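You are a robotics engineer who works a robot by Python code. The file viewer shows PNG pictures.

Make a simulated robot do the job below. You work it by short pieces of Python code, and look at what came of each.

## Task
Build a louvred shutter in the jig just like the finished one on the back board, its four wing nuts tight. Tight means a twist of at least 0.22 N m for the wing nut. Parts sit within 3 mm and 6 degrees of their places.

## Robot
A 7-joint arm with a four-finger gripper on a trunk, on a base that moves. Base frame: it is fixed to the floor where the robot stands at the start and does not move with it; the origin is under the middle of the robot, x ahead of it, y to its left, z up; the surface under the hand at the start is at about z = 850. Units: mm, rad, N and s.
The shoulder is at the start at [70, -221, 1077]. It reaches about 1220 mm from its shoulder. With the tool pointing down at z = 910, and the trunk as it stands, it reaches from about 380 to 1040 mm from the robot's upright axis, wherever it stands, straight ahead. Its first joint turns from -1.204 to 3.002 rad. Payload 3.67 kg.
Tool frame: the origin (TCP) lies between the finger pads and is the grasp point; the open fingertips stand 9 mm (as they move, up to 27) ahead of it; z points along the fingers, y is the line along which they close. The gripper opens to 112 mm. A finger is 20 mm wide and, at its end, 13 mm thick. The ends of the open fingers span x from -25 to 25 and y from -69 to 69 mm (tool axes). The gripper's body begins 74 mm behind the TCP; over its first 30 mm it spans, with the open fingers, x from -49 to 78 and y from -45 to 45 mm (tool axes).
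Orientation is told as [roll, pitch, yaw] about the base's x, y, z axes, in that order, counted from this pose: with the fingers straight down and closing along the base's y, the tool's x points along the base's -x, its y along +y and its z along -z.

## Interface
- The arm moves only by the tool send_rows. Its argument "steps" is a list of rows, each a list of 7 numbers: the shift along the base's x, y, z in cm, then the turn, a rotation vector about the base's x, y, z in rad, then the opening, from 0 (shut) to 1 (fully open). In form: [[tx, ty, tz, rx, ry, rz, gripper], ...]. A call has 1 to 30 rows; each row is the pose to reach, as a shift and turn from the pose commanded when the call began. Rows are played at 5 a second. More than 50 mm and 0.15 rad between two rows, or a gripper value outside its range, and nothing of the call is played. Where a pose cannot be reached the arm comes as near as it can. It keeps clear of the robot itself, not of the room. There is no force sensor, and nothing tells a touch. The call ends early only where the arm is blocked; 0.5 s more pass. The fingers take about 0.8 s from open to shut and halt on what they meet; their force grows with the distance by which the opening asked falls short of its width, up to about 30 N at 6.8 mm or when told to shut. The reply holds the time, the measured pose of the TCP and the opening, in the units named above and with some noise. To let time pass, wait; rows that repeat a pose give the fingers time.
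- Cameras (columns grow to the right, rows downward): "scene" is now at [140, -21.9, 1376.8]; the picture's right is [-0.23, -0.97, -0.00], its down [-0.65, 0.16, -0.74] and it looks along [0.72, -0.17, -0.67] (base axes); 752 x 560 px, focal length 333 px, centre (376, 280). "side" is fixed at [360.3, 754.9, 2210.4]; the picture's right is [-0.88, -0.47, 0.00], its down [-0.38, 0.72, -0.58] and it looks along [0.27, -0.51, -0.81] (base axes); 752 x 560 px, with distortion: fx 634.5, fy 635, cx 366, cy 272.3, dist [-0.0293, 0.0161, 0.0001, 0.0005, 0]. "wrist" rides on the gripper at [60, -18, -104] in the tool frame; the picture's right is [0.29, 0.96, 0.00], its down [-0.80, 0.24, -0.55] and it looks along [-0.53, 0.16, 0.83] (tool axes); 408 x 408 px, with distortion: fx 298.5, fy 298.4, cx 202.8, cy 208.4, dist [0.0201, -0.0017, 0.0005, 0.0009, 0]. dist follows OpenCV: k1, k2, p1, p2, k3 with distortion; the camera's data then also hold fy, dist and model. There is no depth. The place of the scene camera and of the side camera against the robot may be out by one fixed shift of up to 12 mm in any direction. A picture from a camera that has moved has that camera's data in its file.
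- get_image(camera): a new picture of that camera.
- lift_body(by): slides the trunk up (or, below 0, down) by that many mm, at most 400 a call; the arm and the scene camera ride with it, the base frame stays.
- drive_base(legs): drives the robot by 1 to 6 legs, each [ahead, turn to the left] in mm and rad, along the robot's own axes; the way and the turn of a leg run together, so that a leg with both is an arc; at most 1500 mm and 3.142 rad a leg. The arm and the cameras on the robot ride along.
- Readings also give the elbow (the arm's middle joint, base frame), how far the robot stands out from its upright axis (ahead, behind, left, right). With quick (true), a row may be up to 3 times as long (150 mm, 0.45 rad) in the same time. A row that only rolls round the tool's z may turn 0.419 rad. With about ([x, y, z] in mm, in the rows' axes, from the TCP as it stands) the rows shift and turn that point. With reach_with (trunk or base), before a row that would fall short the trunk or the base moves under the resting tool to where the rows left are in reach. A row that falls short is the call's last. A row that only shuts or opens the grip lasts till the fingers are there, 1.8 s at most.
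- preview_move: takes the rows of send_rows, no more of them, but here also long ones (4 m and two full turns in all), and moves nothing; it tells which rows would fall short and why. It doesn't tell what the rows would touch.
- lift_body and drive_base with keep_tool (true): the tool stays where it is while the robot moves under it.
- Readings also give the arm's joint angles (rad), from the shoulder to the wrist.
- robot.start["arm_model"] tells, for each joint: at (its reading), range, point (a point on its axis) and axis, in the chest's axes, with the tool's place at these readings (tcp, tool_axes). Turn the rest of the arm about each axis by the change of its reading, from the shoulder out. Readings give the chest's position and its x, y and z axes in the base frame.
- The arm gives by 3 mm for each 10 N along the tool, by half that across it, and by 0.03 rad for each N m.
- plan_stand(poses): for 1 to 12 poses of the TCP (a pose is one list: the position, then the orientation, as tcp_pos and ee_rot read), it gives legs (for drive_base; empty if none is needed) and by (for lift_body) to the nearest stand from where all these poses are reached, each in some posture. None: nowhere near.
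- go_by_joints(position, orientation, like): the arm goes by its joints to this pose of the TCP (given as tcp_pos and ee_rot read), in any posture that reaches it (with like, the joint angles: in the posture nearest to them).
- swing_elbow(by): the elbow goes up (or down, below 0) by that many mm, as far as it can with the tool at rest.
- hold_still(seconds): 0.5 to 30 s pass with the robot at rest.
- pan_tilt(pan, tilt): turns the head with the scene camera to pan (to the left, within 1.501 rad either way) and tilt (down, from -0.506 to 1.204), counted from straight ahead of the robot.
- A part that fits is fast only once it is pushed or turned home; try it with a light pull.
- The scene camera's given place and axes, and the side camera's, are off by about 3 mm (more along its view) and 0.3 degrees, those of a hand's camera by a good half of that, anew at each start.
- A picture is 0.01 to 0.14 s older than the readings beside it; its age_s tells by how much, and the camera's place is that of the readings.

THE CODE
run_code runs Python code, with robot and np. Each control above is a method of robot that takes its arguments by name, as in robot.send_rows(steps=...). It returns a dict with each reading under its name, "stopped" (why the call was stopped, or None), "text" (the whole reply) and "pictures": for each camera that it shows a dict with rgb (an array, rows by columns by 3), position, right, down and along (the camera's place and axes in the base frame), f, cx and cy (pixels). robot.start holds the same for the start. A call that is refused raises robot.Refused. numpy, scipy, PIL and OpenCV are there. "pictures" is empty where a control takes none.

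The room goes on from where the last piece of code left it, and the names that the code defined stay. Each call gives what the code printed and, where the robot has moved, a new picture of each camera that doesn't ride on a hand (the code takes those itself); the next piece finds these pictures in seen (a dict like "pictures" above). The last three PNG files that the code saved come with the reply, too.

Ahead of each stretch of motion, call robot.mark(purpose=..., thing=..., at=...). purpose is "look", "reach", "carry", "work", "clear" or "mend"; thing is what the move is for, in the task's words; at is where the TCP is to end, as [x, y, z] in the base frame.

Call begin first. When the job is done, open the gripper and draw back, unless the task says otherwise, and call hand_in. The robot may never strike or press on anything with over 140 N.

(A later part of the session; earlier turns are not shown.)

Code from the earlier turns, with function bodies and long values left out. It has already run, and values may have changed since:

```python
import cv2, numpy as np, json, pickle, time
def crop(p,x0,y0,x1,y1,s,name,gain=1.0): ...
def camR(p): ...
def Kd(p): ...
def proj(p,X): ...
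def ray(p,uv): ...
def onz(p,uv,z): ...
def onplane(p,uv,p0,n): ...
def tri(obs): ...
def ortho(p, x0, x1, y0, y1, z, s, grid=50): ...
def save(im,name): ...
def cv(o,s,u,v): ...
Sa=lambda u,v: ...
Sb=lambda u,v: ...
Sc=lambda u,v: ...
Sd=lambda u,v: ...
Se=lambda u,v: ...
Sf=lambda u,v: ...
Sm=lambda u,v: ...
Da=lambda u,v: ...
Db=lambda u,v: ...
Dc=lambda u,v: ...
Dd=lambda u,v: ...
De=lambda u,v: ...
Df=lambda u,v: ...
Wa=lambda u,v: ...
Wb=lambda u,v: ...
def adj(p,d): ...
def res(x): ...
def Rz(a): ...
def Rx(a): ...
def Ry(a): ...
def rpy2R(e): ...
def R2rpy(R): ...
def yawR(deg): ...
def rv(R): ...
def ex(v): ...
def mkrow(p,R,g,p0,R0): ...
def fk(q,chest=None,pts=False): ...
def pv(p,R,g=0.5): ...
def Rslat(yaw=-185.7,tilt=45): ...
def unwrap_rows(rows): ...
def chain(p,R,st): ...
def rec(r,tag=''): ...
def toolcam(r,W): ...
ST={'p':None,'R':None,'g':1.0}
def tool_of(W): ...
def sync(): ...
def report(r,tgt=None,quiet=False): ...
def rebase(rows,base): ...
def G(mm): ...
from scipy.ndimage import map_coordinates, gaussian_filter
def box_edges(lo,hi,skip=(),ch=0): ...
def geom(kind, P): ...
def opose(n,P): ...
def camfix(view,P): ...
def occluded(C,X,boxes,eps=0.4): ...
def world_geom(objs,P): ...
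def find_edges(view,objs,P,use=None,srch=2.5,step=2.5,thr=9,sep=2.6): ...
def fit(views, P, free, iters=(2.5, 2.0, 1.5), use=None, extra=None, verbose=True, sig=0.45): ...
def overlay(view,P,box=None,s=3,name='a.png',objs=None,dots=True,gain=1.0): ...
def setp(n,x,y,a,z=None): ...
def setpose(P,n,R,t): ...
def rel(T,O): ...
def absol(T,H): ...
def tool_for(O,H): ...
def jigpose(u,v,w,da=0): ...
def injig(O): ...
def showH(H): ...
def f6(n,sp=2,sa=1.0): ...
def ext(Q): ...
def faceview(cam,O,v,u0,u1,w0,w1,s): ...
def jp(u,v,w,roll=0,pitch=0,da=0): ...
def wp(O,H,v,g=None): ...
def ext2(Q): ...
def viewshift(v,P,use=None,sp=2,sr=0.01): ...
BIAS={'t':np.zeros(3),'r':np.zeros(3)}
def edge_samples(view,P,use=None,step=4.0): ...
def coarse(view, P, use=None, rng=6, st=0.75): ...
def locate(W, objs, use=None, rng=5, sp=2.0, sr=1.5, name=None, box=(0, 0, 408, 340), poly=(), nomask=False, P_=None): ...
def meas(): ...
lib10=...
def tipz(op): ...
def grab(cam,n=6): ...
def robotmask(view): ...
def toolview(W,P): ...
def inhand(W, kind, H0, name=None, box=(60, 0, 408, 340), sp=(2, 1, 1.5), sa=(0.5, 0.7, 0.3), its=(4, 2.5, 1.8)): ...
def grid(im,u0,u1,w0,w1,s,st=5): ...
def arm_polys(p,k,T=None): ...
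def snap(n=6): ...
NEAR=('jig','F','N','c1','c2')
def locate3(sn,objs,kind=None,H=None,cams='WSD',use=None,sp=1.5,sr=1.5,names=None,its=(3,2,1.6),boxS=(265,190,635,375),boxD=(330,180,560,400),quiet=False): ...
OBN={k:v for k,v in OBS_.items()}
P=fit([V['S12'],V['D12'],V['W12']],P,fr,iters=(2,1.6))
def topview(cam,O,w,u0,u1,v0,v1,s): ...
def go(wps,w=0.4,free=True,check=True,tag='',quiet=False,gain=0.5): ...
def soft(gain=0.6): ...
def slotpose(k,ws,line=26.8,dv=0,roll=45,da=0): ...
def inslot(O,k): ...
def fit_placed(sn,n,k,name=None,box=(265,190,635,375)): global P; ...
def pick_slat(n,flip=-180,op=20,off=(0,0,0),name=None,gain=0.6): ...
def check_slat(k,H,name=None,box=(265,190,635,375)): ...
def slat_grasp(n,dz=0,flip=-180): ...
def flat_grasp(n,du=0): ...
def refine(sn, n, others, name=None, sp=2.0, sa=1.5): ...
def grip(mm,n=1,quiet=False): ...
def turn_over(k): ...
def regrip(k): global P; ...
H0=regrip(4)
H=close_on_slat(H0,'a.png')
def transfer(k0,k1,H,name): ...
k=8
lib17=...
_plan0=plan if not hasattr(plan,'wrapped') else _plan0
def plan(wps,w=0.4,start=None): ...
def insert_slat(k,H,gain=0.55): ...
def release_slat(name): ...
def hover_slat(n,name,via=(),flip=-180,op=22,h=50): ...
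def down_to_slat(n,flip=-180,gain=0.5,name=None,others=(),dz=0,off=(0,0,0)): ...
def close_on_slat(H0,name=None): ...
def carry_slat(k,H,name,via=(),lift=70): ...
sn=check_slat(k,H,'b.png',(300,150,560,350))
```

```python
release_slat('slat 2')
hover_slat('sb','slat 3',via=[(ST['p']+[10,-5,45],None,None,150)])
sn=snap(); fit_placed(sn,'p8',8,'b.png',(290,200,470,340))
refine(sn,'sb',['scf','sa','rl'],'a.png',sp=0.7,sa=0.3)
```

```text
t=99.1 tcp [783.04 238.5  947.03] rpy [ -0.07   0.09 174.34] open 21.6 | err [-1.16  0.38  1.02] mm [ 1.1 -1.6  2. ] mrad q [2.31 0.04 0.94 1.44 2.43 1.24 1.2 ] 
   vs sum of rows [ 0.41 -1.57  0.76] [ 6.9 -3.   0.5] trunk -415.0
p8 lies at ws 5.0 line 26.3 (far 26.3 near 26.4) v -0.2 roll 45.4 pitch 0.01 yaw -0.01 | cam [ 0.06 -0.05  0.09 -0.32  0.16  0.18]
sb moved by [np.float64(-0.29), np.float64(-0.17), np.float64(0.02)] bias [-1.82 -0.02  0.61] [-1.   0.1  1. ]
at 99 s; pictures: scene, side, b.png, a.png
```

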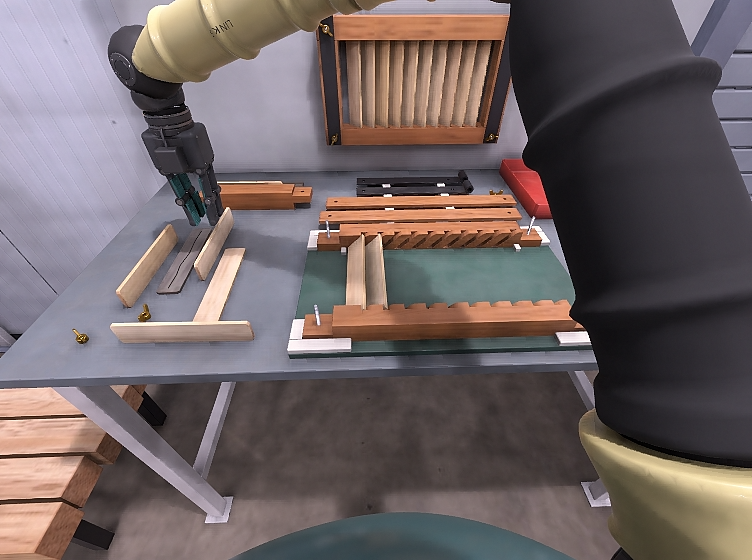

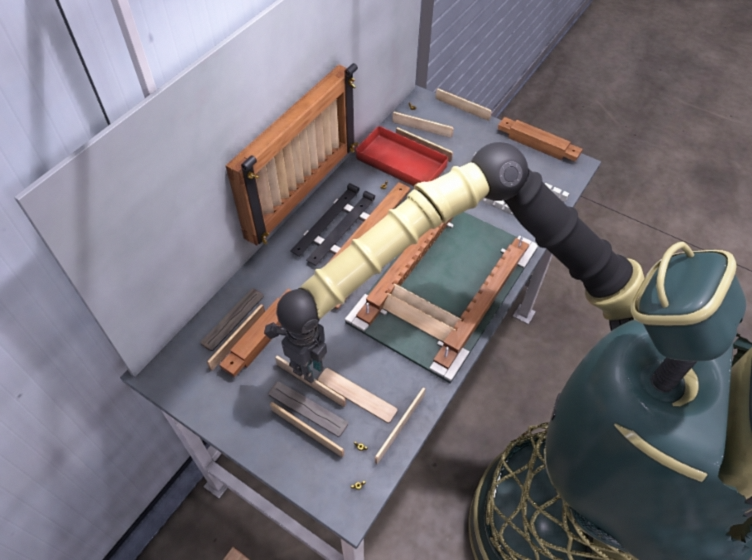

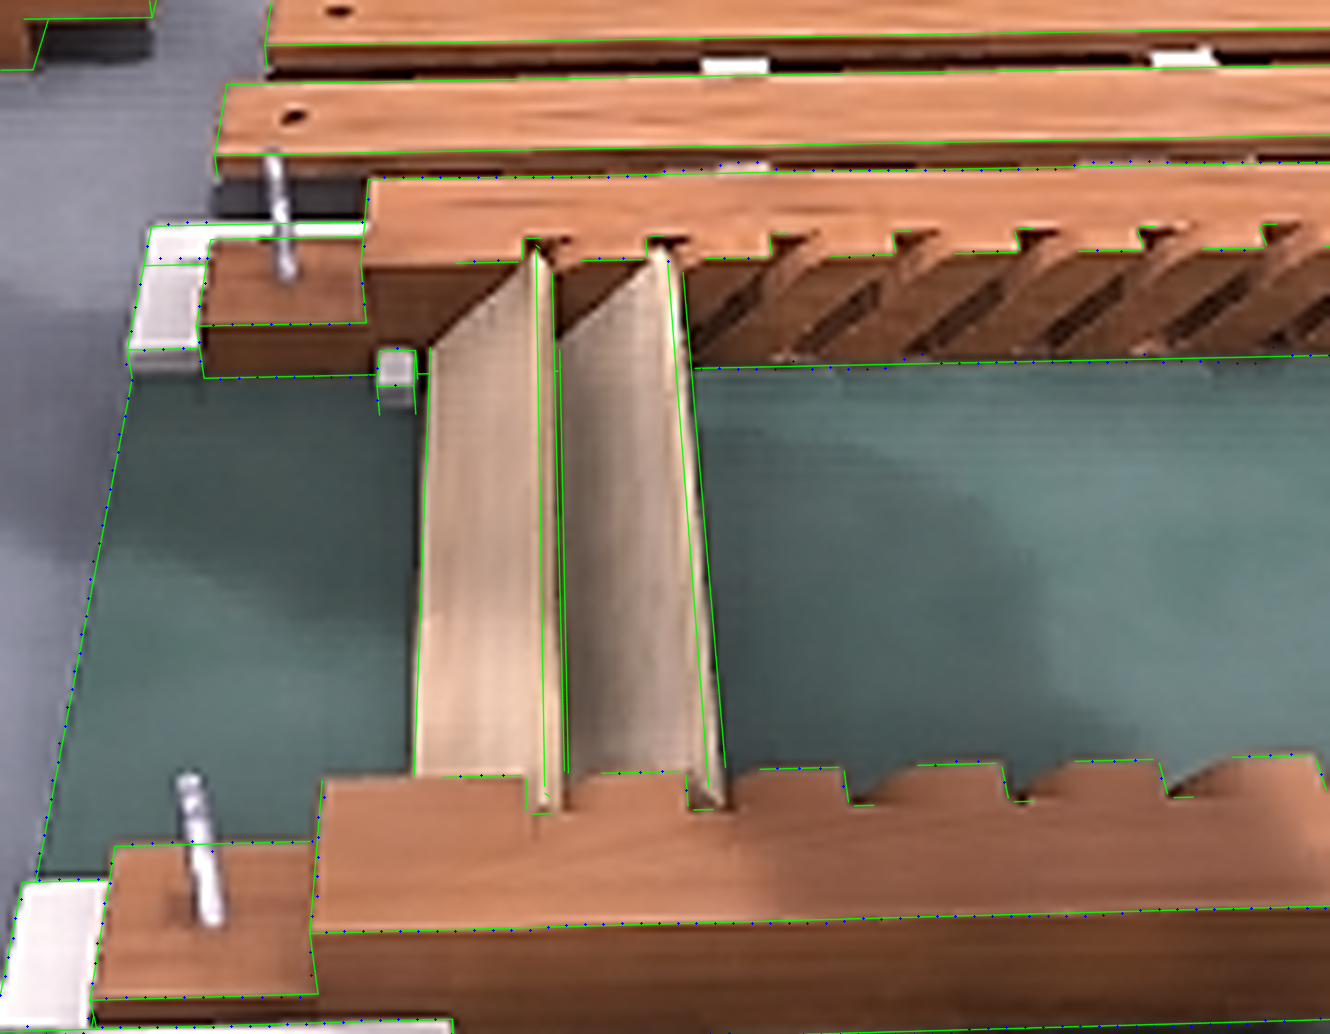

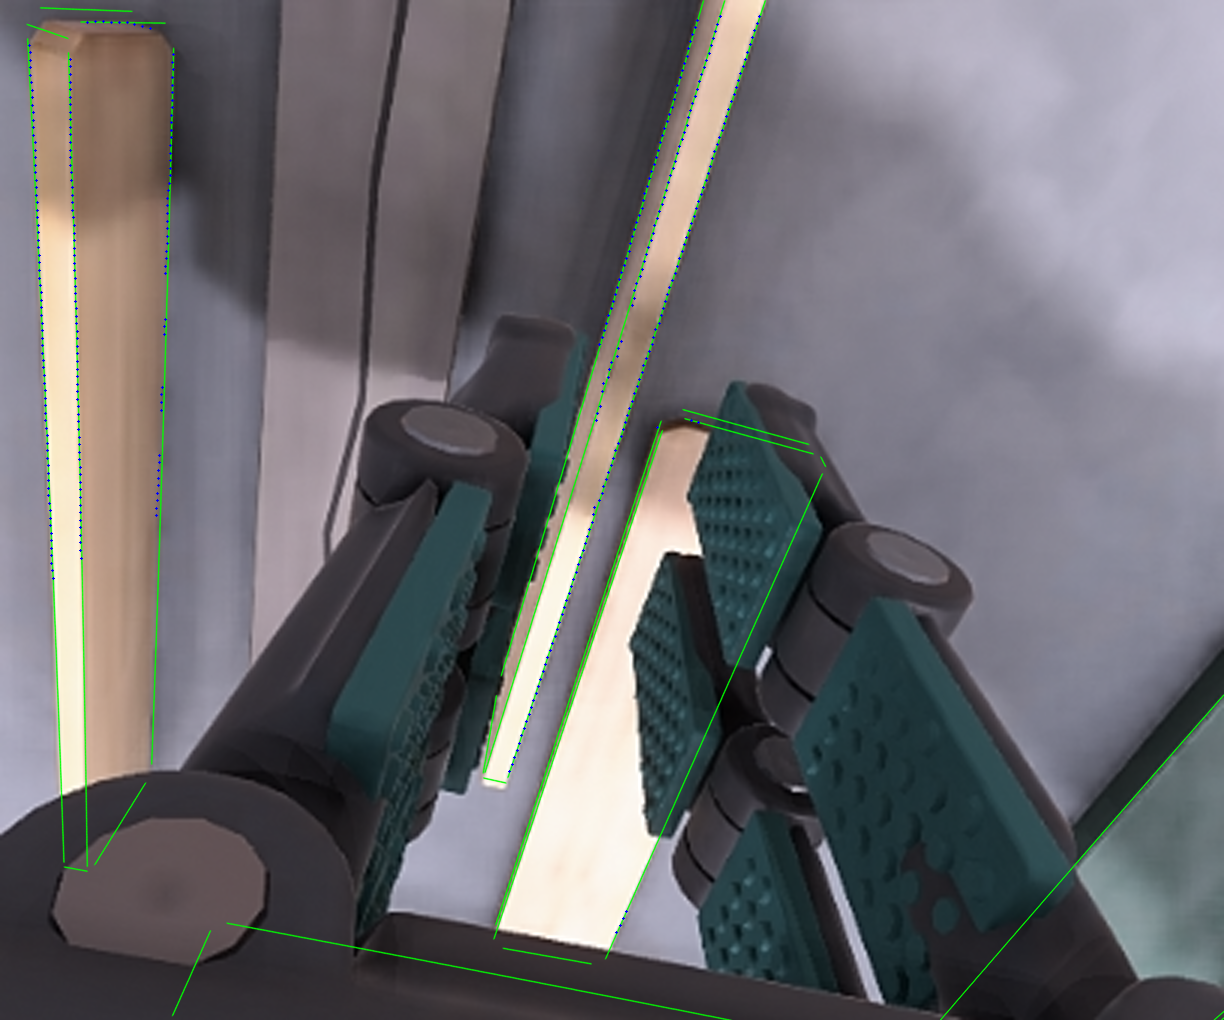

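```python
lib10=lib10.replace("if view.get('held'): m&=","if view.get('held',True): m&="); open('lib10.py','w').write(lib10); exec(lib10)
v,Q=locate(sn['W'],OBN,use=['sb','sa','scf'],rng=4)
refine(sn,'sb',['scf','sa','rl'],'a.png',sp=0.7,sa=0.3)
H0=down_to_slat('sb',name='b.png',others=['scf','sa'])
```

```text
located: bias [-1.83  0.01  0.68] mrad [-1.6 -0.6  1.5] n 541 med 0.17
sb moved by [np.float64(-0.21), np.float64(-0.09), np.float64(0.03)] bias [-1.83 -0.12  0.75] [-0.9 -0.5  1.2]
t=100.8 tcp [784.52 237.69 896.4 ] rpy [  0.03   0.16 174.37] open 21.6 | err [ 0.81 -0.17  0.4 ] mm [-0.7 -2.8  1.6] mrad q [2.26 0.04 0.91 1.48 2.39 1.16 1.22] 
   vs sum of rows [ 1.85 -1.39 -0.11] [ 6.1 -4.9  0.6] trunk -415.0
located: bias [-1.16 -0.65  1.21] mrad [-0.7 -0.5  2.7] n 391 med 0.24
in hand: t [-1.68 -0.57 48.36] rot [-179.99   -0.16    0.18]
at 101 s; pictures: scene, side, a.png, b.png
```

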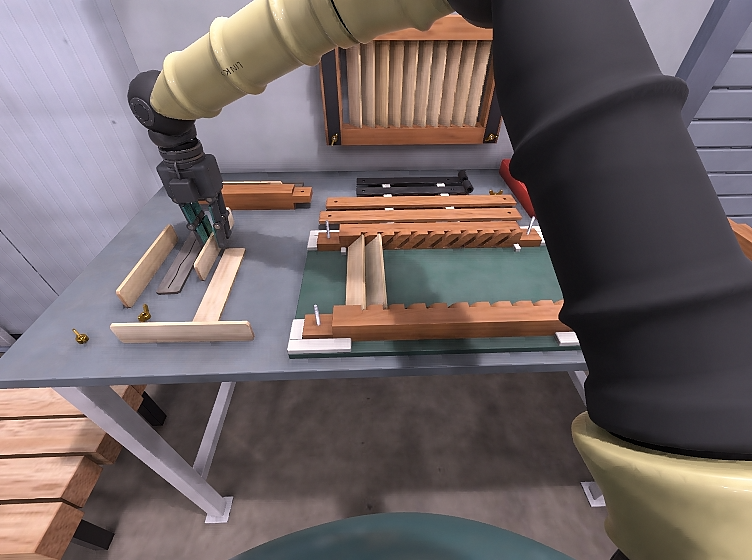

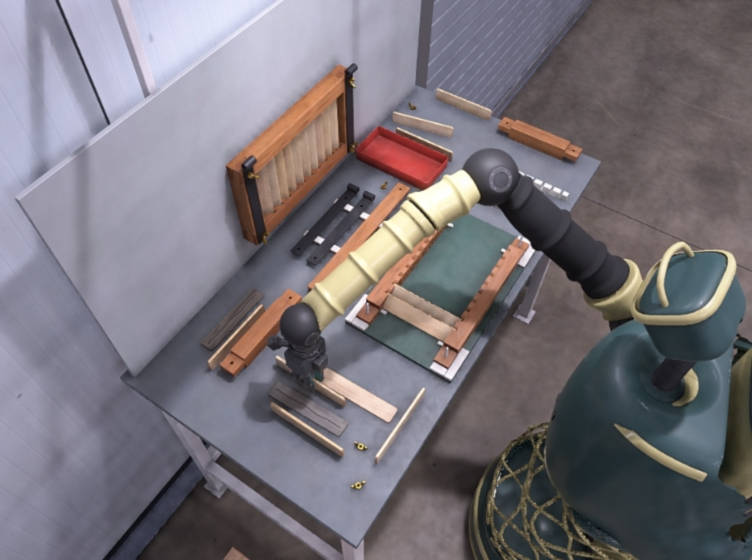

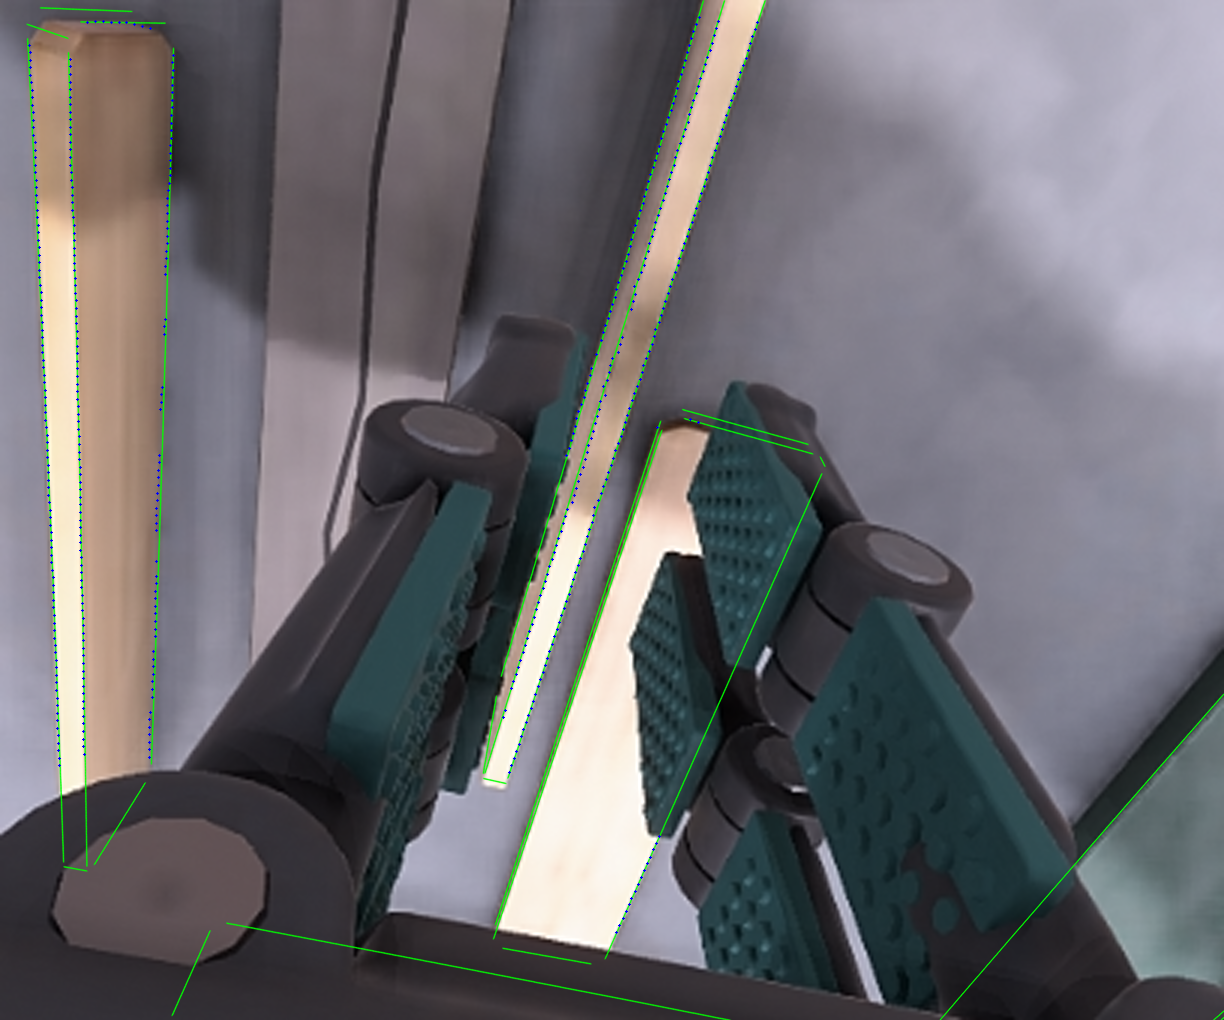

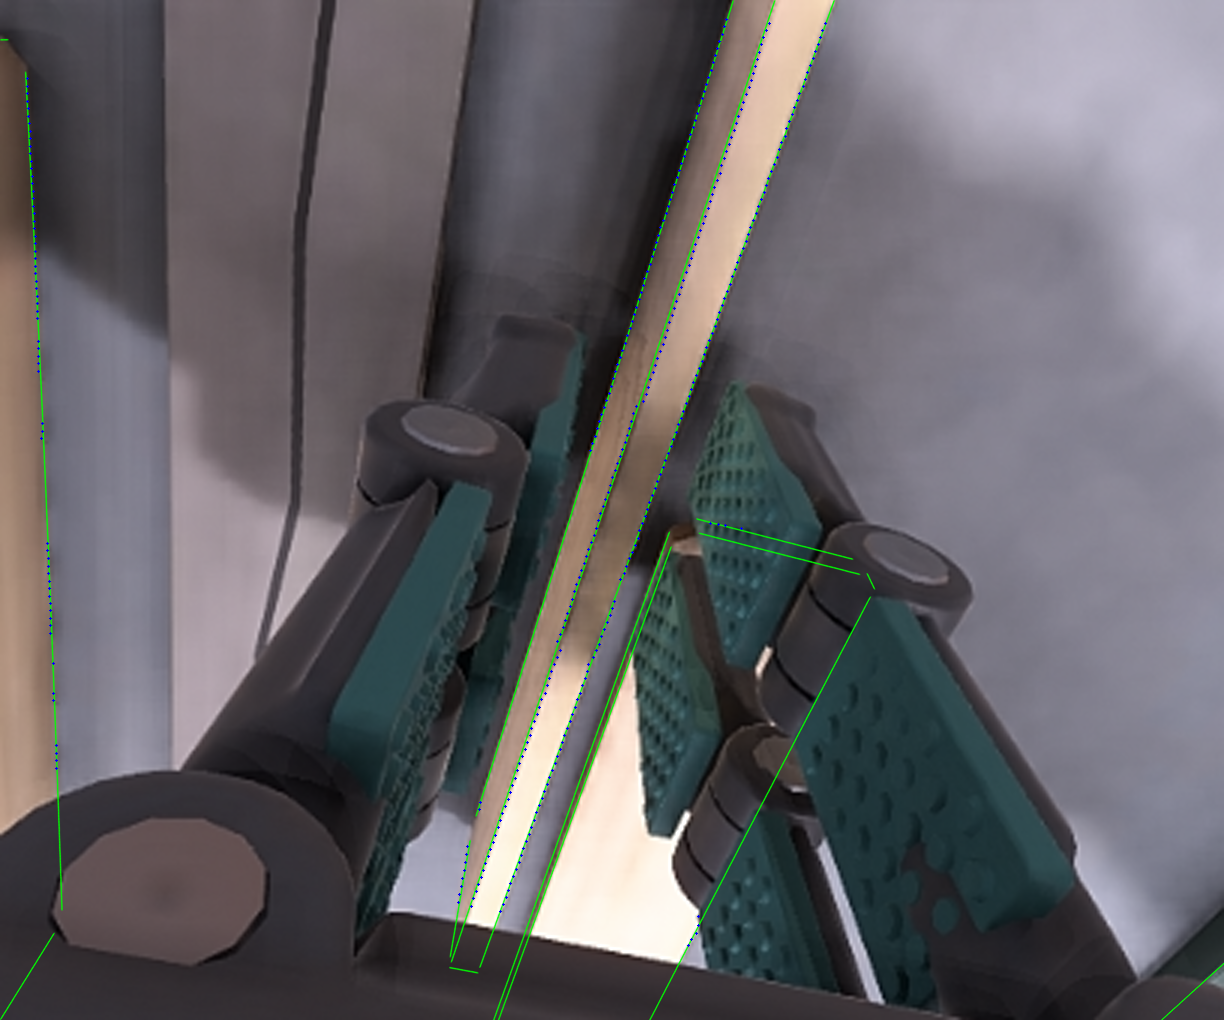

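```python
lib18 = r'''
def end_offset(W,n,bias):
    # where the slat's top face ends in the picture, against the model's end (mm along the slat)
    Q=dict(P); p,R=tool_of(W)
    for i in range(3): Q['tmp_%d'%i]=(R.T@bias)[i]; Q['tmp_%d'%(i+3)]=0
    cam=camfix(dict(p=W,k='W',id='tmp'),Q); Ro,t=opose(n,P); s=-np.sign(Ro[:,0]@R[:,0])
    us=np.arange(86,108,0.25); prof=0
    for dv in(-1,0,1):
        uv=proj(cam,t+np.outer(s*us,Ro[:,0])+Ro@[0,dv,P['sH']]); prof=prof+map_coordinates(W['rgb'][...,0].astype(float),[uv[:,1],uv[:,0]],order=1)/3
    g=-(prof[4:]-prof[:-4]); u=us[2:-2]; k=np.argmax(g); w=np.clip(g-0.5*g[k],0,None)*(np.abs(u-u[k])<2.5); e=(w*u).sum()/w.sum()
    d=s*(e-(P['sL']/2-P['sC'])); print('end at %.1f (step %.0f): slat lies %.1f mm further along itself'%(e,g[k],d)); return d*Ro[:,0]
def fix_end(W,n):
    d=end_offset(W,n,BIAS['t'])
    if np.linalg.norm(d)<4.5: BIAS['t']=BIAS['t']-d
    return d
'''
open('lib18.py','w').write(lib18); exec(lib18)
d=end_offset(sn['W'],'sb',np.array([-1.83,-0.12,0.75]))
BIAS['t']=np.array([-1.83-d[0],-0.65,1.2]); H0=rel(meas()[:2],opose('sb',P)); showH(H0)
H=close_on_slat(H0); OBN.pop('sb'); soft(0.6); k=7
carry_slat(k,H,'slat 3')
sn=check_slat(k,H,'b.png',(300,150,560,350)); _=inhand(sn['W'],'slat',H,sp=(0.05,0.3,1.0),sa=(0.5,0.4,0.3))
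```

```text
end at 98.5 (step 57): slat lies -2.1 mm further along itself
in hand: t [-3.11 -0.43 48.34] rot [-179.99   -0.16    0.18]
t=101.4 tcp [786.4  237.1  897.37] rpy [ -0.01   0.15 174.45] open 5.8 q [2.26 0.04 0.91 1.48 2.39 1.17 1.22] 
n 194 in hand: t [-3.11 -0.02 48.63] rot [-179.61   -0.09    0.04]
t=105.9 tcp [ 626.55 -149.63  938.79] rpy [-44.5   -0.2  174.41] open 5.8 | err [-0.79 -1.13  0.46] mm [-1.3  5.3  4. ] mrad q [2.54 1.28 0.81 2.28 2.3  0.88 0.94] 
   vs sum of rows [-0.24 -2.28  0.32] [5.1 1.3 0.3] trunk -415.0
located: bias [ 2.66 -0.32  0.74] mrad [-2.  -1.5  3.1] n [166, 955, 536] sd [0.27 0.25 0.21 0.68 0.95 0.94]
ws 42.9 line 26.5 (far 26.6 near 26.5) v -1.5 roll 44.8 pitch 0.23 yaw 0.25
n 134 in hand: t [-3.11 -0.06 49.05] rot [179.94  -0.19   0.03]
at 106 s; pictures: scene, side, b.png
```

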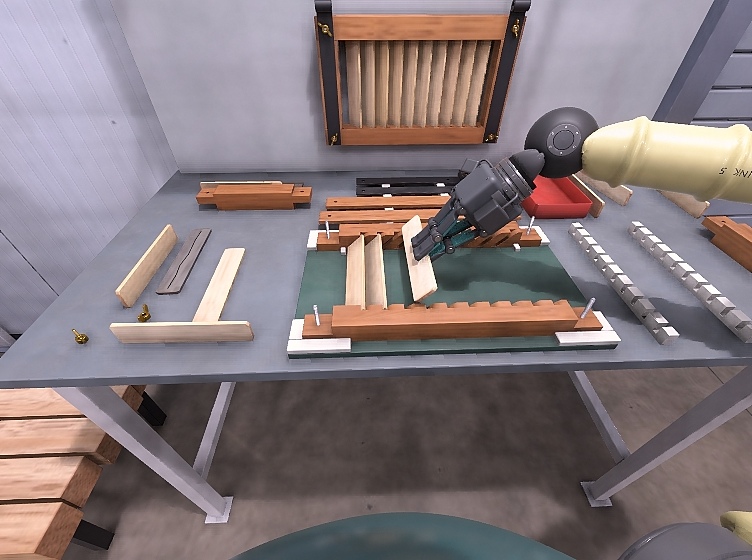

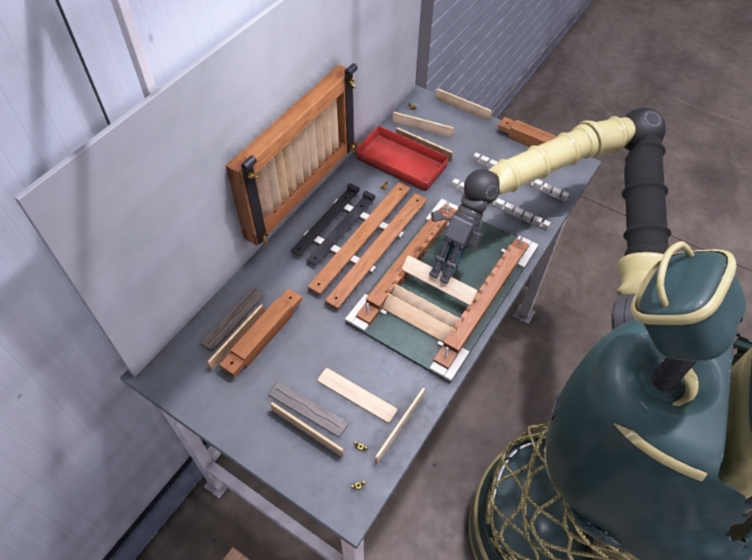

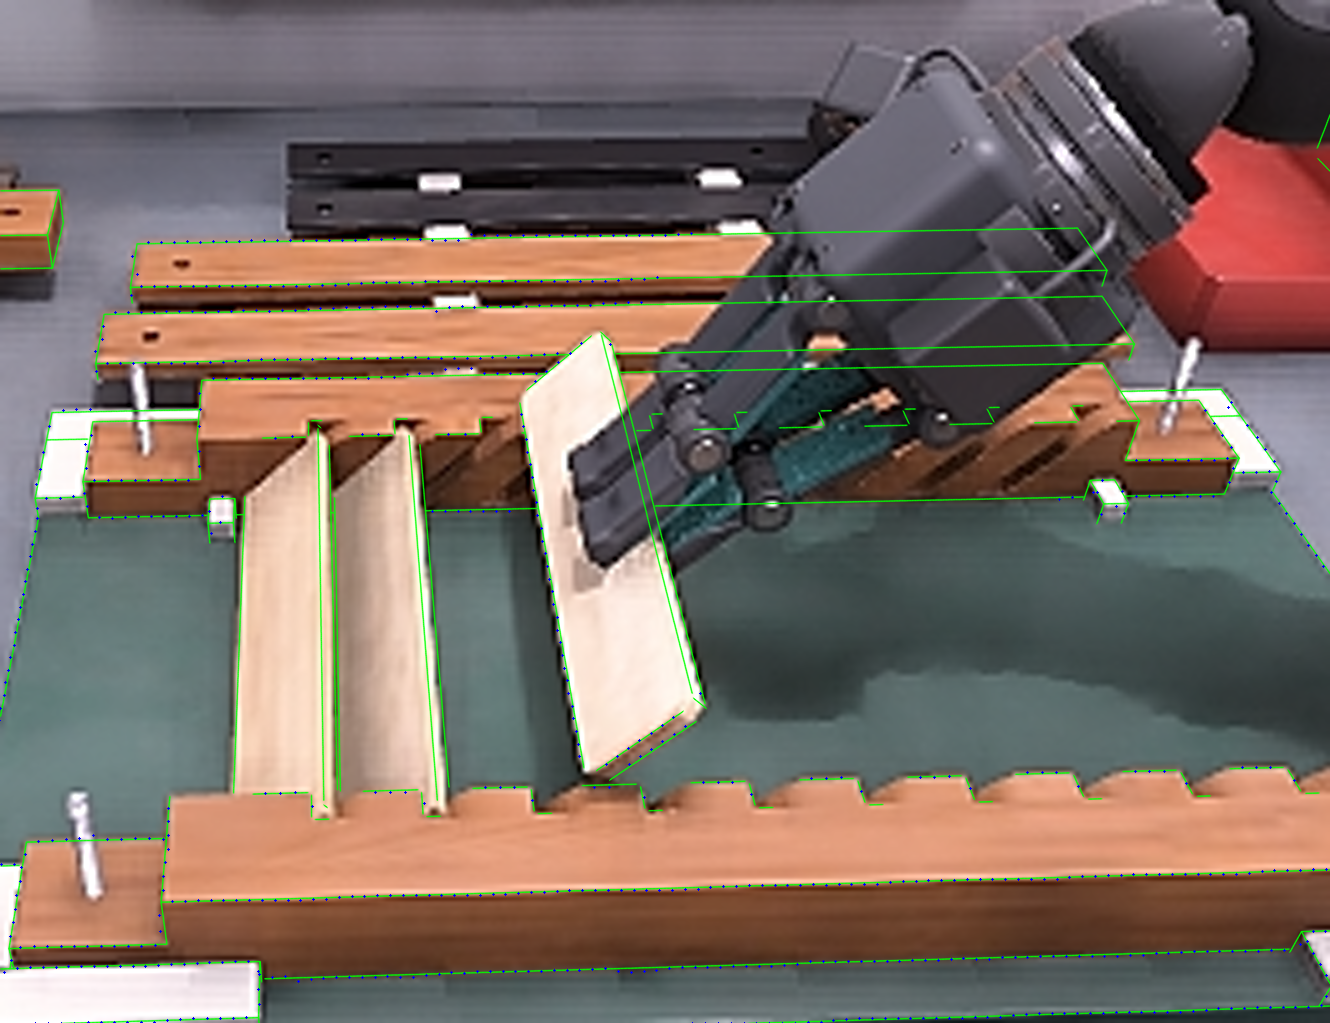

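```python
insert_slat(k,H,0.7)
sn=check_slat(k,H,'b.png',(300,150,560,350)); _=inhand(sn['W'],'slat',H,sp=(0.05,0.3,1.0),sa=(0.5,0.4,0.3))
```

```text
t=107.7 tcp [ 632.55 -112.34  902.28] rpy [-44.5    0.07 174.43] open 5.8 | err [ 1.44 -0.45  0.16] mm [-1.8  0.5  2.7] mrad q [2.46 1.2  0.78 2.31 2.25 0.74 0.96] 
   vs sum of rows [ 0.72 -2.49  0.47] [4.1 0.5 1.7] trunk -415.0
located: bias [ 0.93 -1.09  0.27] mrad [ 1.1 -1.5  1.8] n [143, 893, 517] sd [0.39 0.37 0.31 1.19 1.22 1.14]
ws 6.5 line 26.5 (far 26.8 near 26.3) v 0.1 roll 45.1 pitch 0.03 yaw 0.19
n 123 in hand: t [-3.11 -0.04 48.81] rot [-179.89   -0.07   -0.06]
at 108 s; pictures: scene, side, b.png
```

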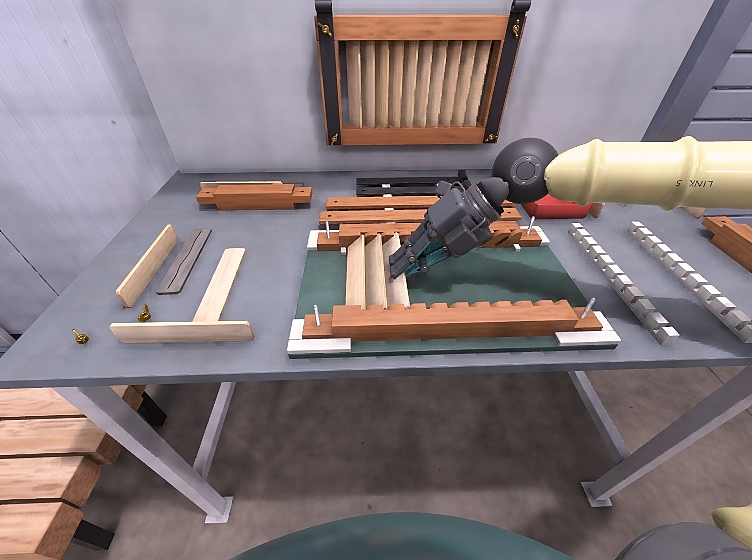

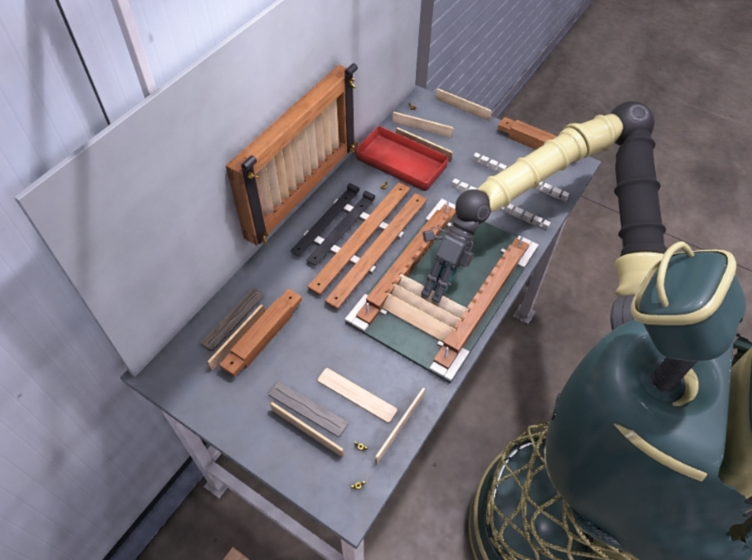

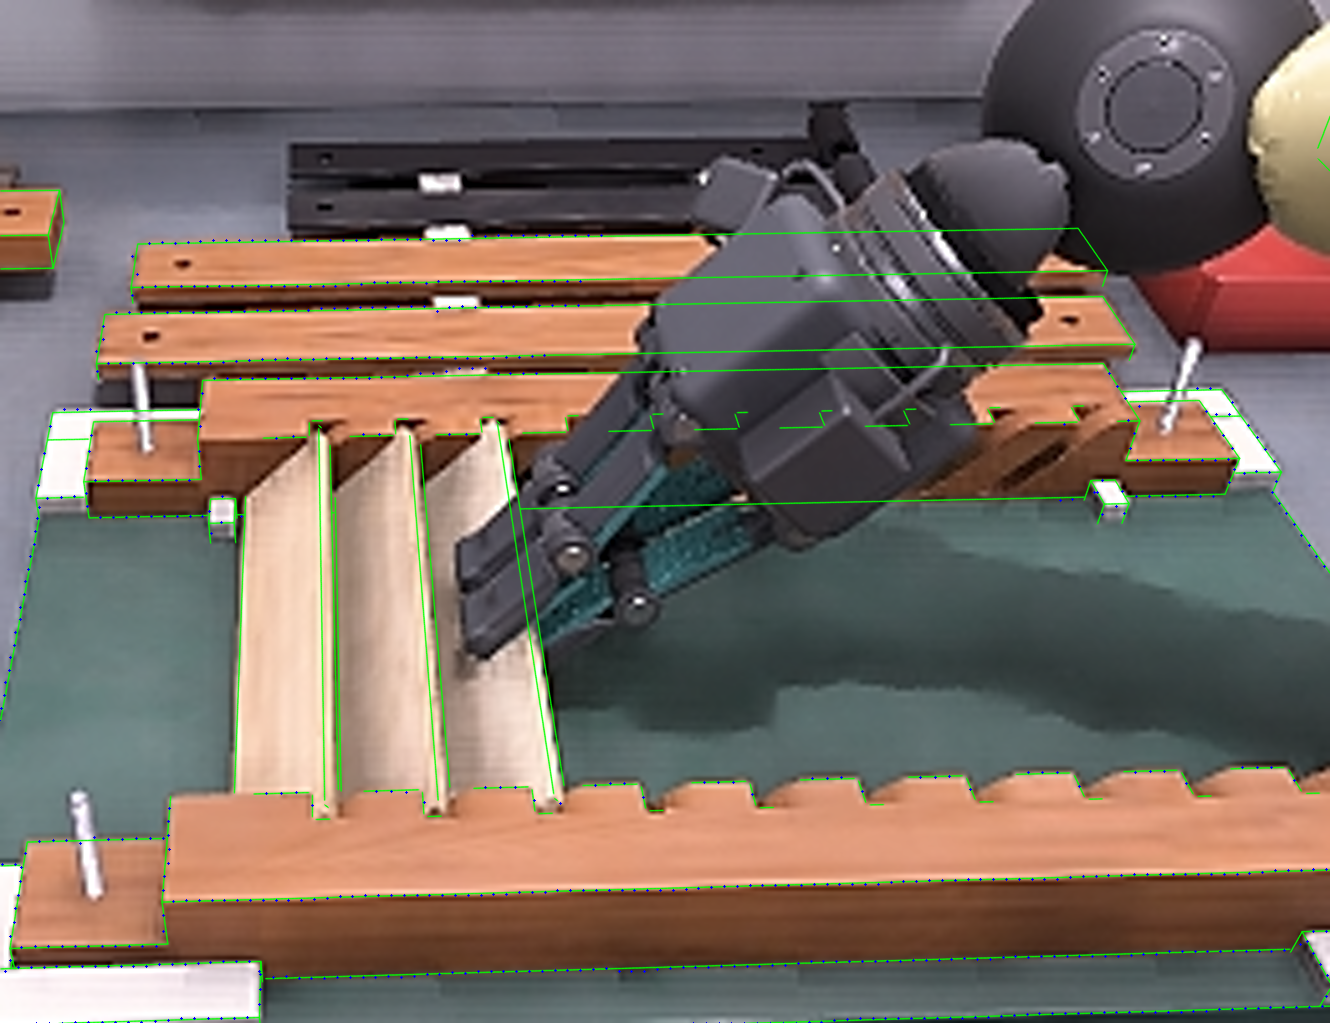

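```python
def placed(k): setpose(P,'p%d'%k,*slotpose(k,5.6,28.8,roll=46.3)); OBN['p%d'%k]='slat'
for kk in (9,8,7): placed(kk)
release_slat('slat 3')
pg,Rg=flat_grasp('scf'); print(pg)
robot.mark(purpose='mend',thing='slat 4',at=pg.tolist())
go([(ST['p']+[10,-5,45],None,None,150),(pg+[0,-10,90],Rg,G(52),190),(pg+[0,0,40],Rg,None,110),('wait',0.1)])
sn=snap(); BIAS['t']=np.array([0.5,-0.5,0.5]); refine(sn,'scf',['sf','sa','jig','N'],'a.png',sp=1.5,sa=1)
crop(sn['S'],290,200,470,340,7,'b.png')
```

```text
[676.45 210.97 875.8 ]
t=113.3 tcp [675.34 210.15 915.25] rpy [  0.06   0.33 175.24] open 52.1 | err [-1.1  -0.82 -0.55] mm [-1.5 -5.7 -5. ] mrad q [2.41 0.1  0.94 1.77 2.41 1.08 1.34] 
   vs sum of rows [-0.09 -2.1   0.24] [ 1.5 -3.9 -4.6] trunk -415.0
scf moved by [np.float64(0.75), np.float64(0.04), np.float64(-0.08)] bias [ 1.09 -0.22  1.08] [-0.4 -0.7 -0.7]
at 113 s; pictures: scene, side, a.png, b.png
```

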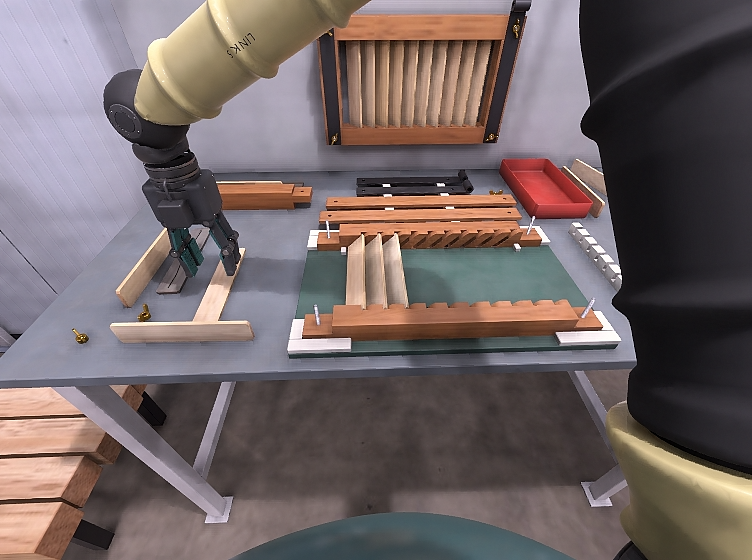

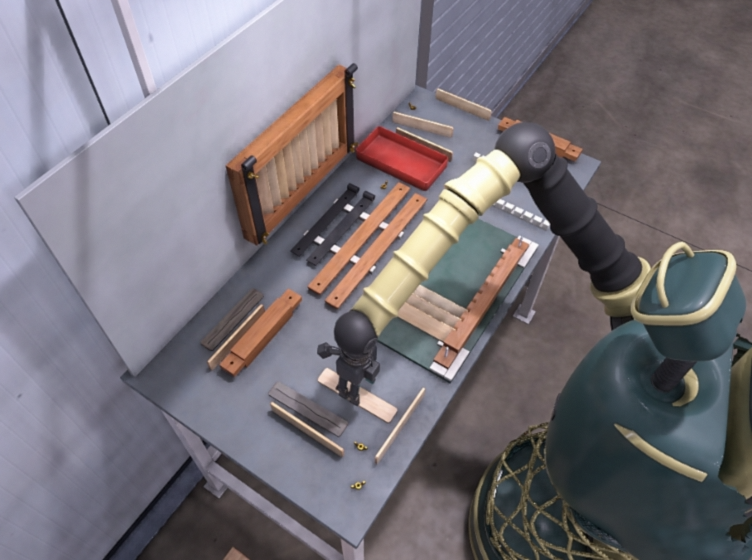

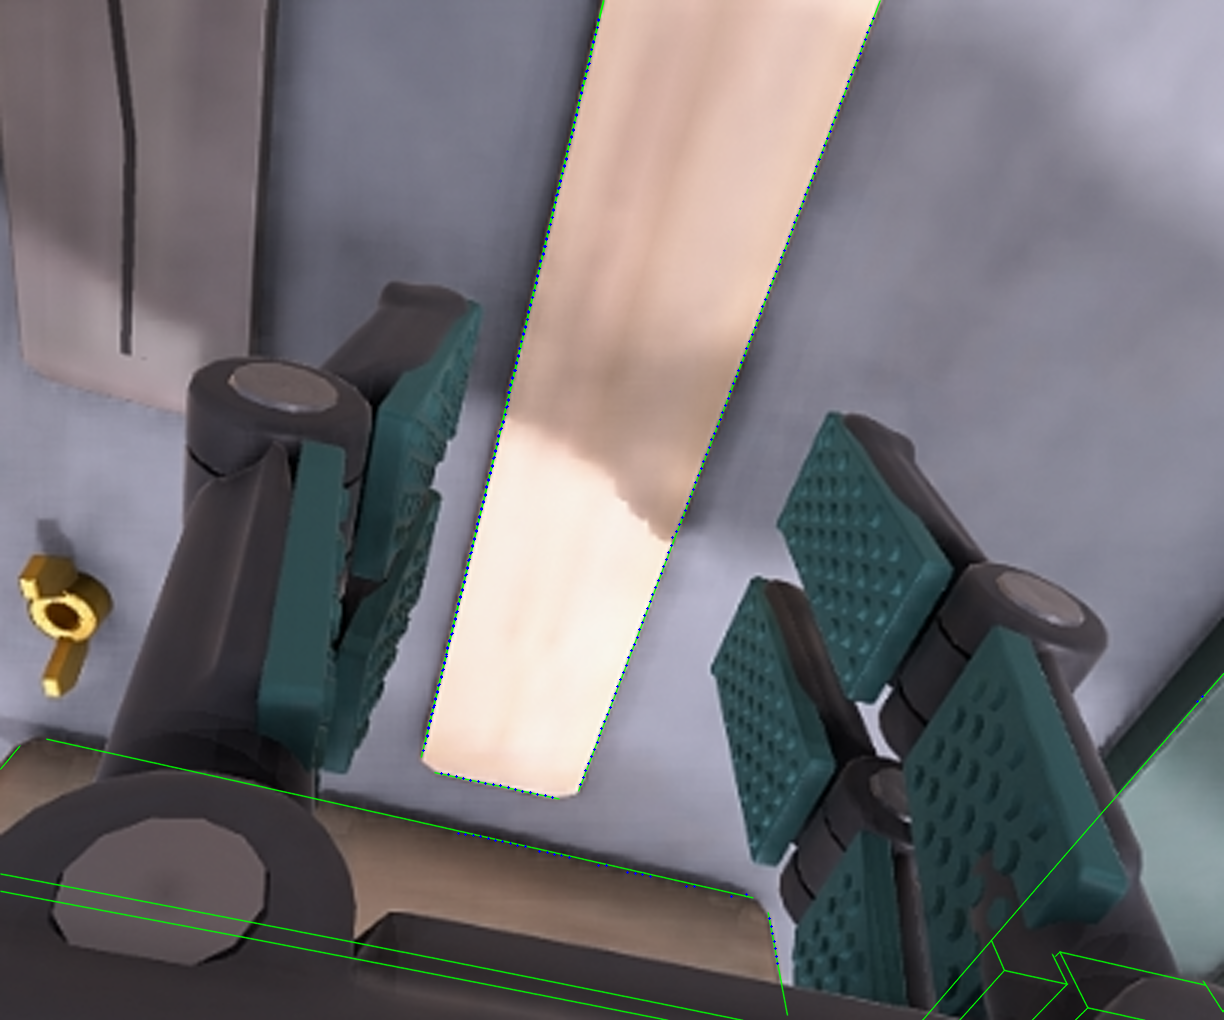

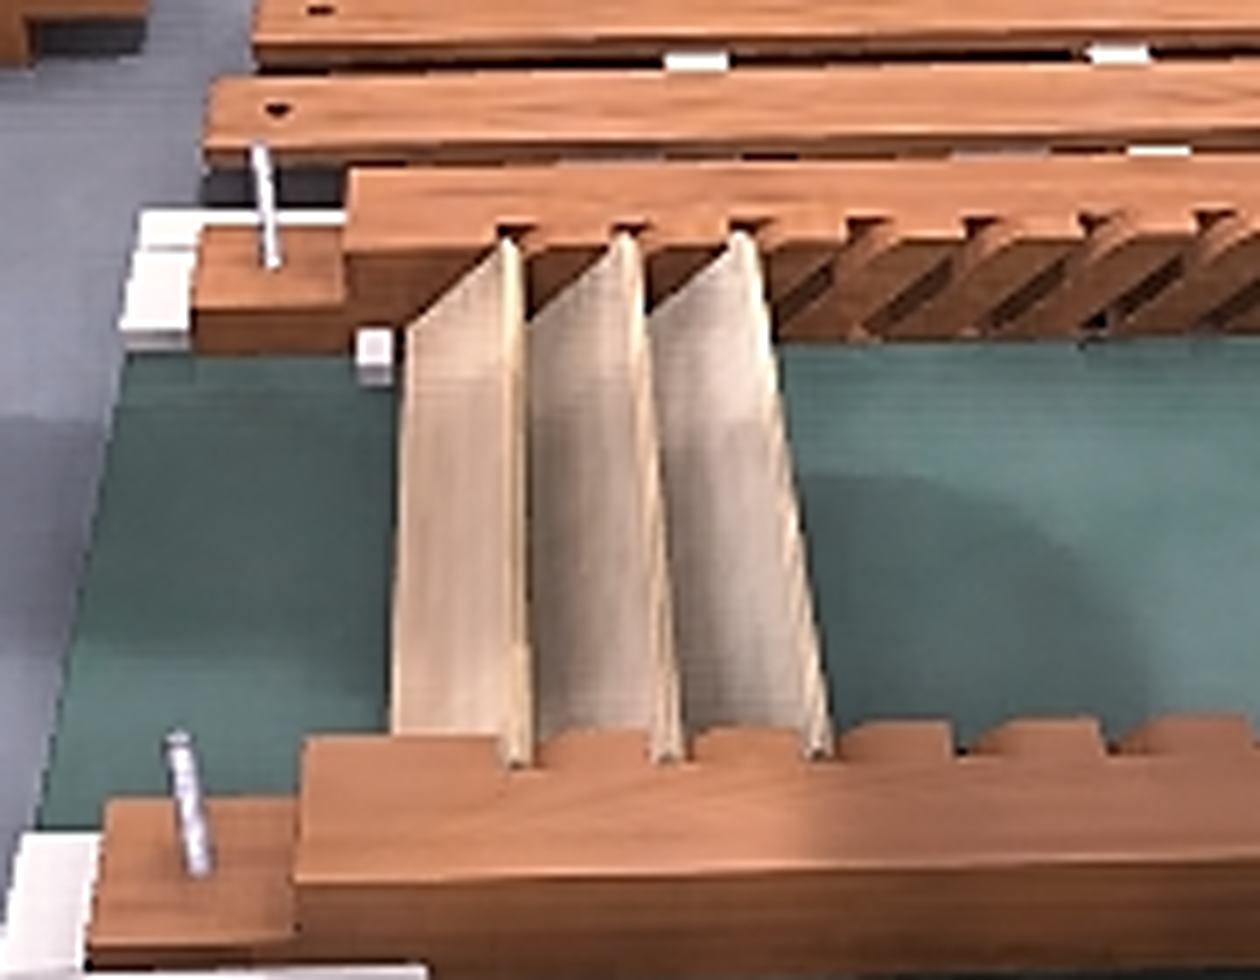

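```python
pg,Rg=flat_grasp('scf'); pg[2]=875.8; soft(0.55)
go([(pg+[0,0,10],Rg,None,70),(pg,Rg,None,22),('wait',0.1)],w=0.3)
v,Q=locate(grab('wrist',6),OBN,use=['scf'],rng=0,sp=1); H0=rel(meas()[:2],opose('scf',P)); showH(H0)
assert H0[1][2]<25.6 and abs(H0[1][1]+19.75)<3.5
r=grip(30); assert 38<r['opening']<42
W=grab('wrist',8); H=inhand(W,'slat',H0,sp=(1,1,0.7),sa=(0.7,0.3,0.5))
OBN.pop('scf'); k=3; soft(0.4)
robot.mark(purpose='mend',thing='slat 4',at=tool_for(slotpose(k,18),H)[0].tolist())
go([(ST['p']+[0,0,25],None,None,60),(ST['p']+[0,0,90],None,None,140),wp(slotpose(k,85,50,roll=55),H,190),wp(slotpose(k,60,27.4),H,90),wp(slotpose(k,43,27.4),H,60),('wait',0.1)])
sn=snap(); H=inhand(sn['W'],'slat',H,sp=(1,1,0.7),sa=(0.7,0.3,0.5))
Q=locate3(sn,OBN,'slat',H,use=NEAR,names=('a.png','b.png',None)); print(inslot(opose('h',Q),k))
```

```text
t=115.1 tcp [677.47 211.5  877.82] rpy [  0.04  -0.18 175.08] open 52.1 | err [0.3  0.49 2.02] mm [-0.3  3.3 -6.4] mrad q [2.37 0.09 0.92 1.78 2.38 1.02 1.36] 
   vs sum of rows [ 0.64 -1.63  2.14] [ 2.5  1.6 -7.6] trunk -415.0
located: bias [1.11 0.01 0.38] mrad [ 0.  -0.2 -0.8] n 365 med 0.08
in hand: t [ -0.29 -19.01  24.81] rot [-89.99   0.22  -0.37]
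t=115.9 tcp [678.12 211.77 876.82] rpy [  0.08  -0.01 175.37] open 40.3 q [2.37 0.09 0.92 1.78 2.38 1.02 1.36] 
n 227 in hand: t [ -0.28 -19.78  25.24] rot [-89.67   0.23  -0.09]
t=121.0 tcp [ 614.78 -236.43  932.59] rpy [ 45.18  -0.24 173.76] open 40.3 | err [-0.86  0.91 -2.93] mm [ 3.   2.2 -3.8] mrad q [2.71 0.41 0.47 2.22 2.05 1.56 1.22] 
   vs sum of rows [-0.15 -1.13 -1.7 ] [ 4.7 -1.2 -3.3] trunk -415.0
n 256 in hand: t [ -0.28 -19.43  25.86] rot [-89.42   0.14  -0.03]
located: bias [-0.21  0.98  0.29] mrad [-1.1 -0.5 -0.5] n [81, 919, 506] sd [0.31 0.32 0.36 1.19 1.34 1.07]
ws 39.8 line 25.2 (far 24.5 near 26.0) v 2.3 roll 45.3 pitch 0.14 yaw -0.31
at 121 s; pictures: scene, side, a.png, b.png
```

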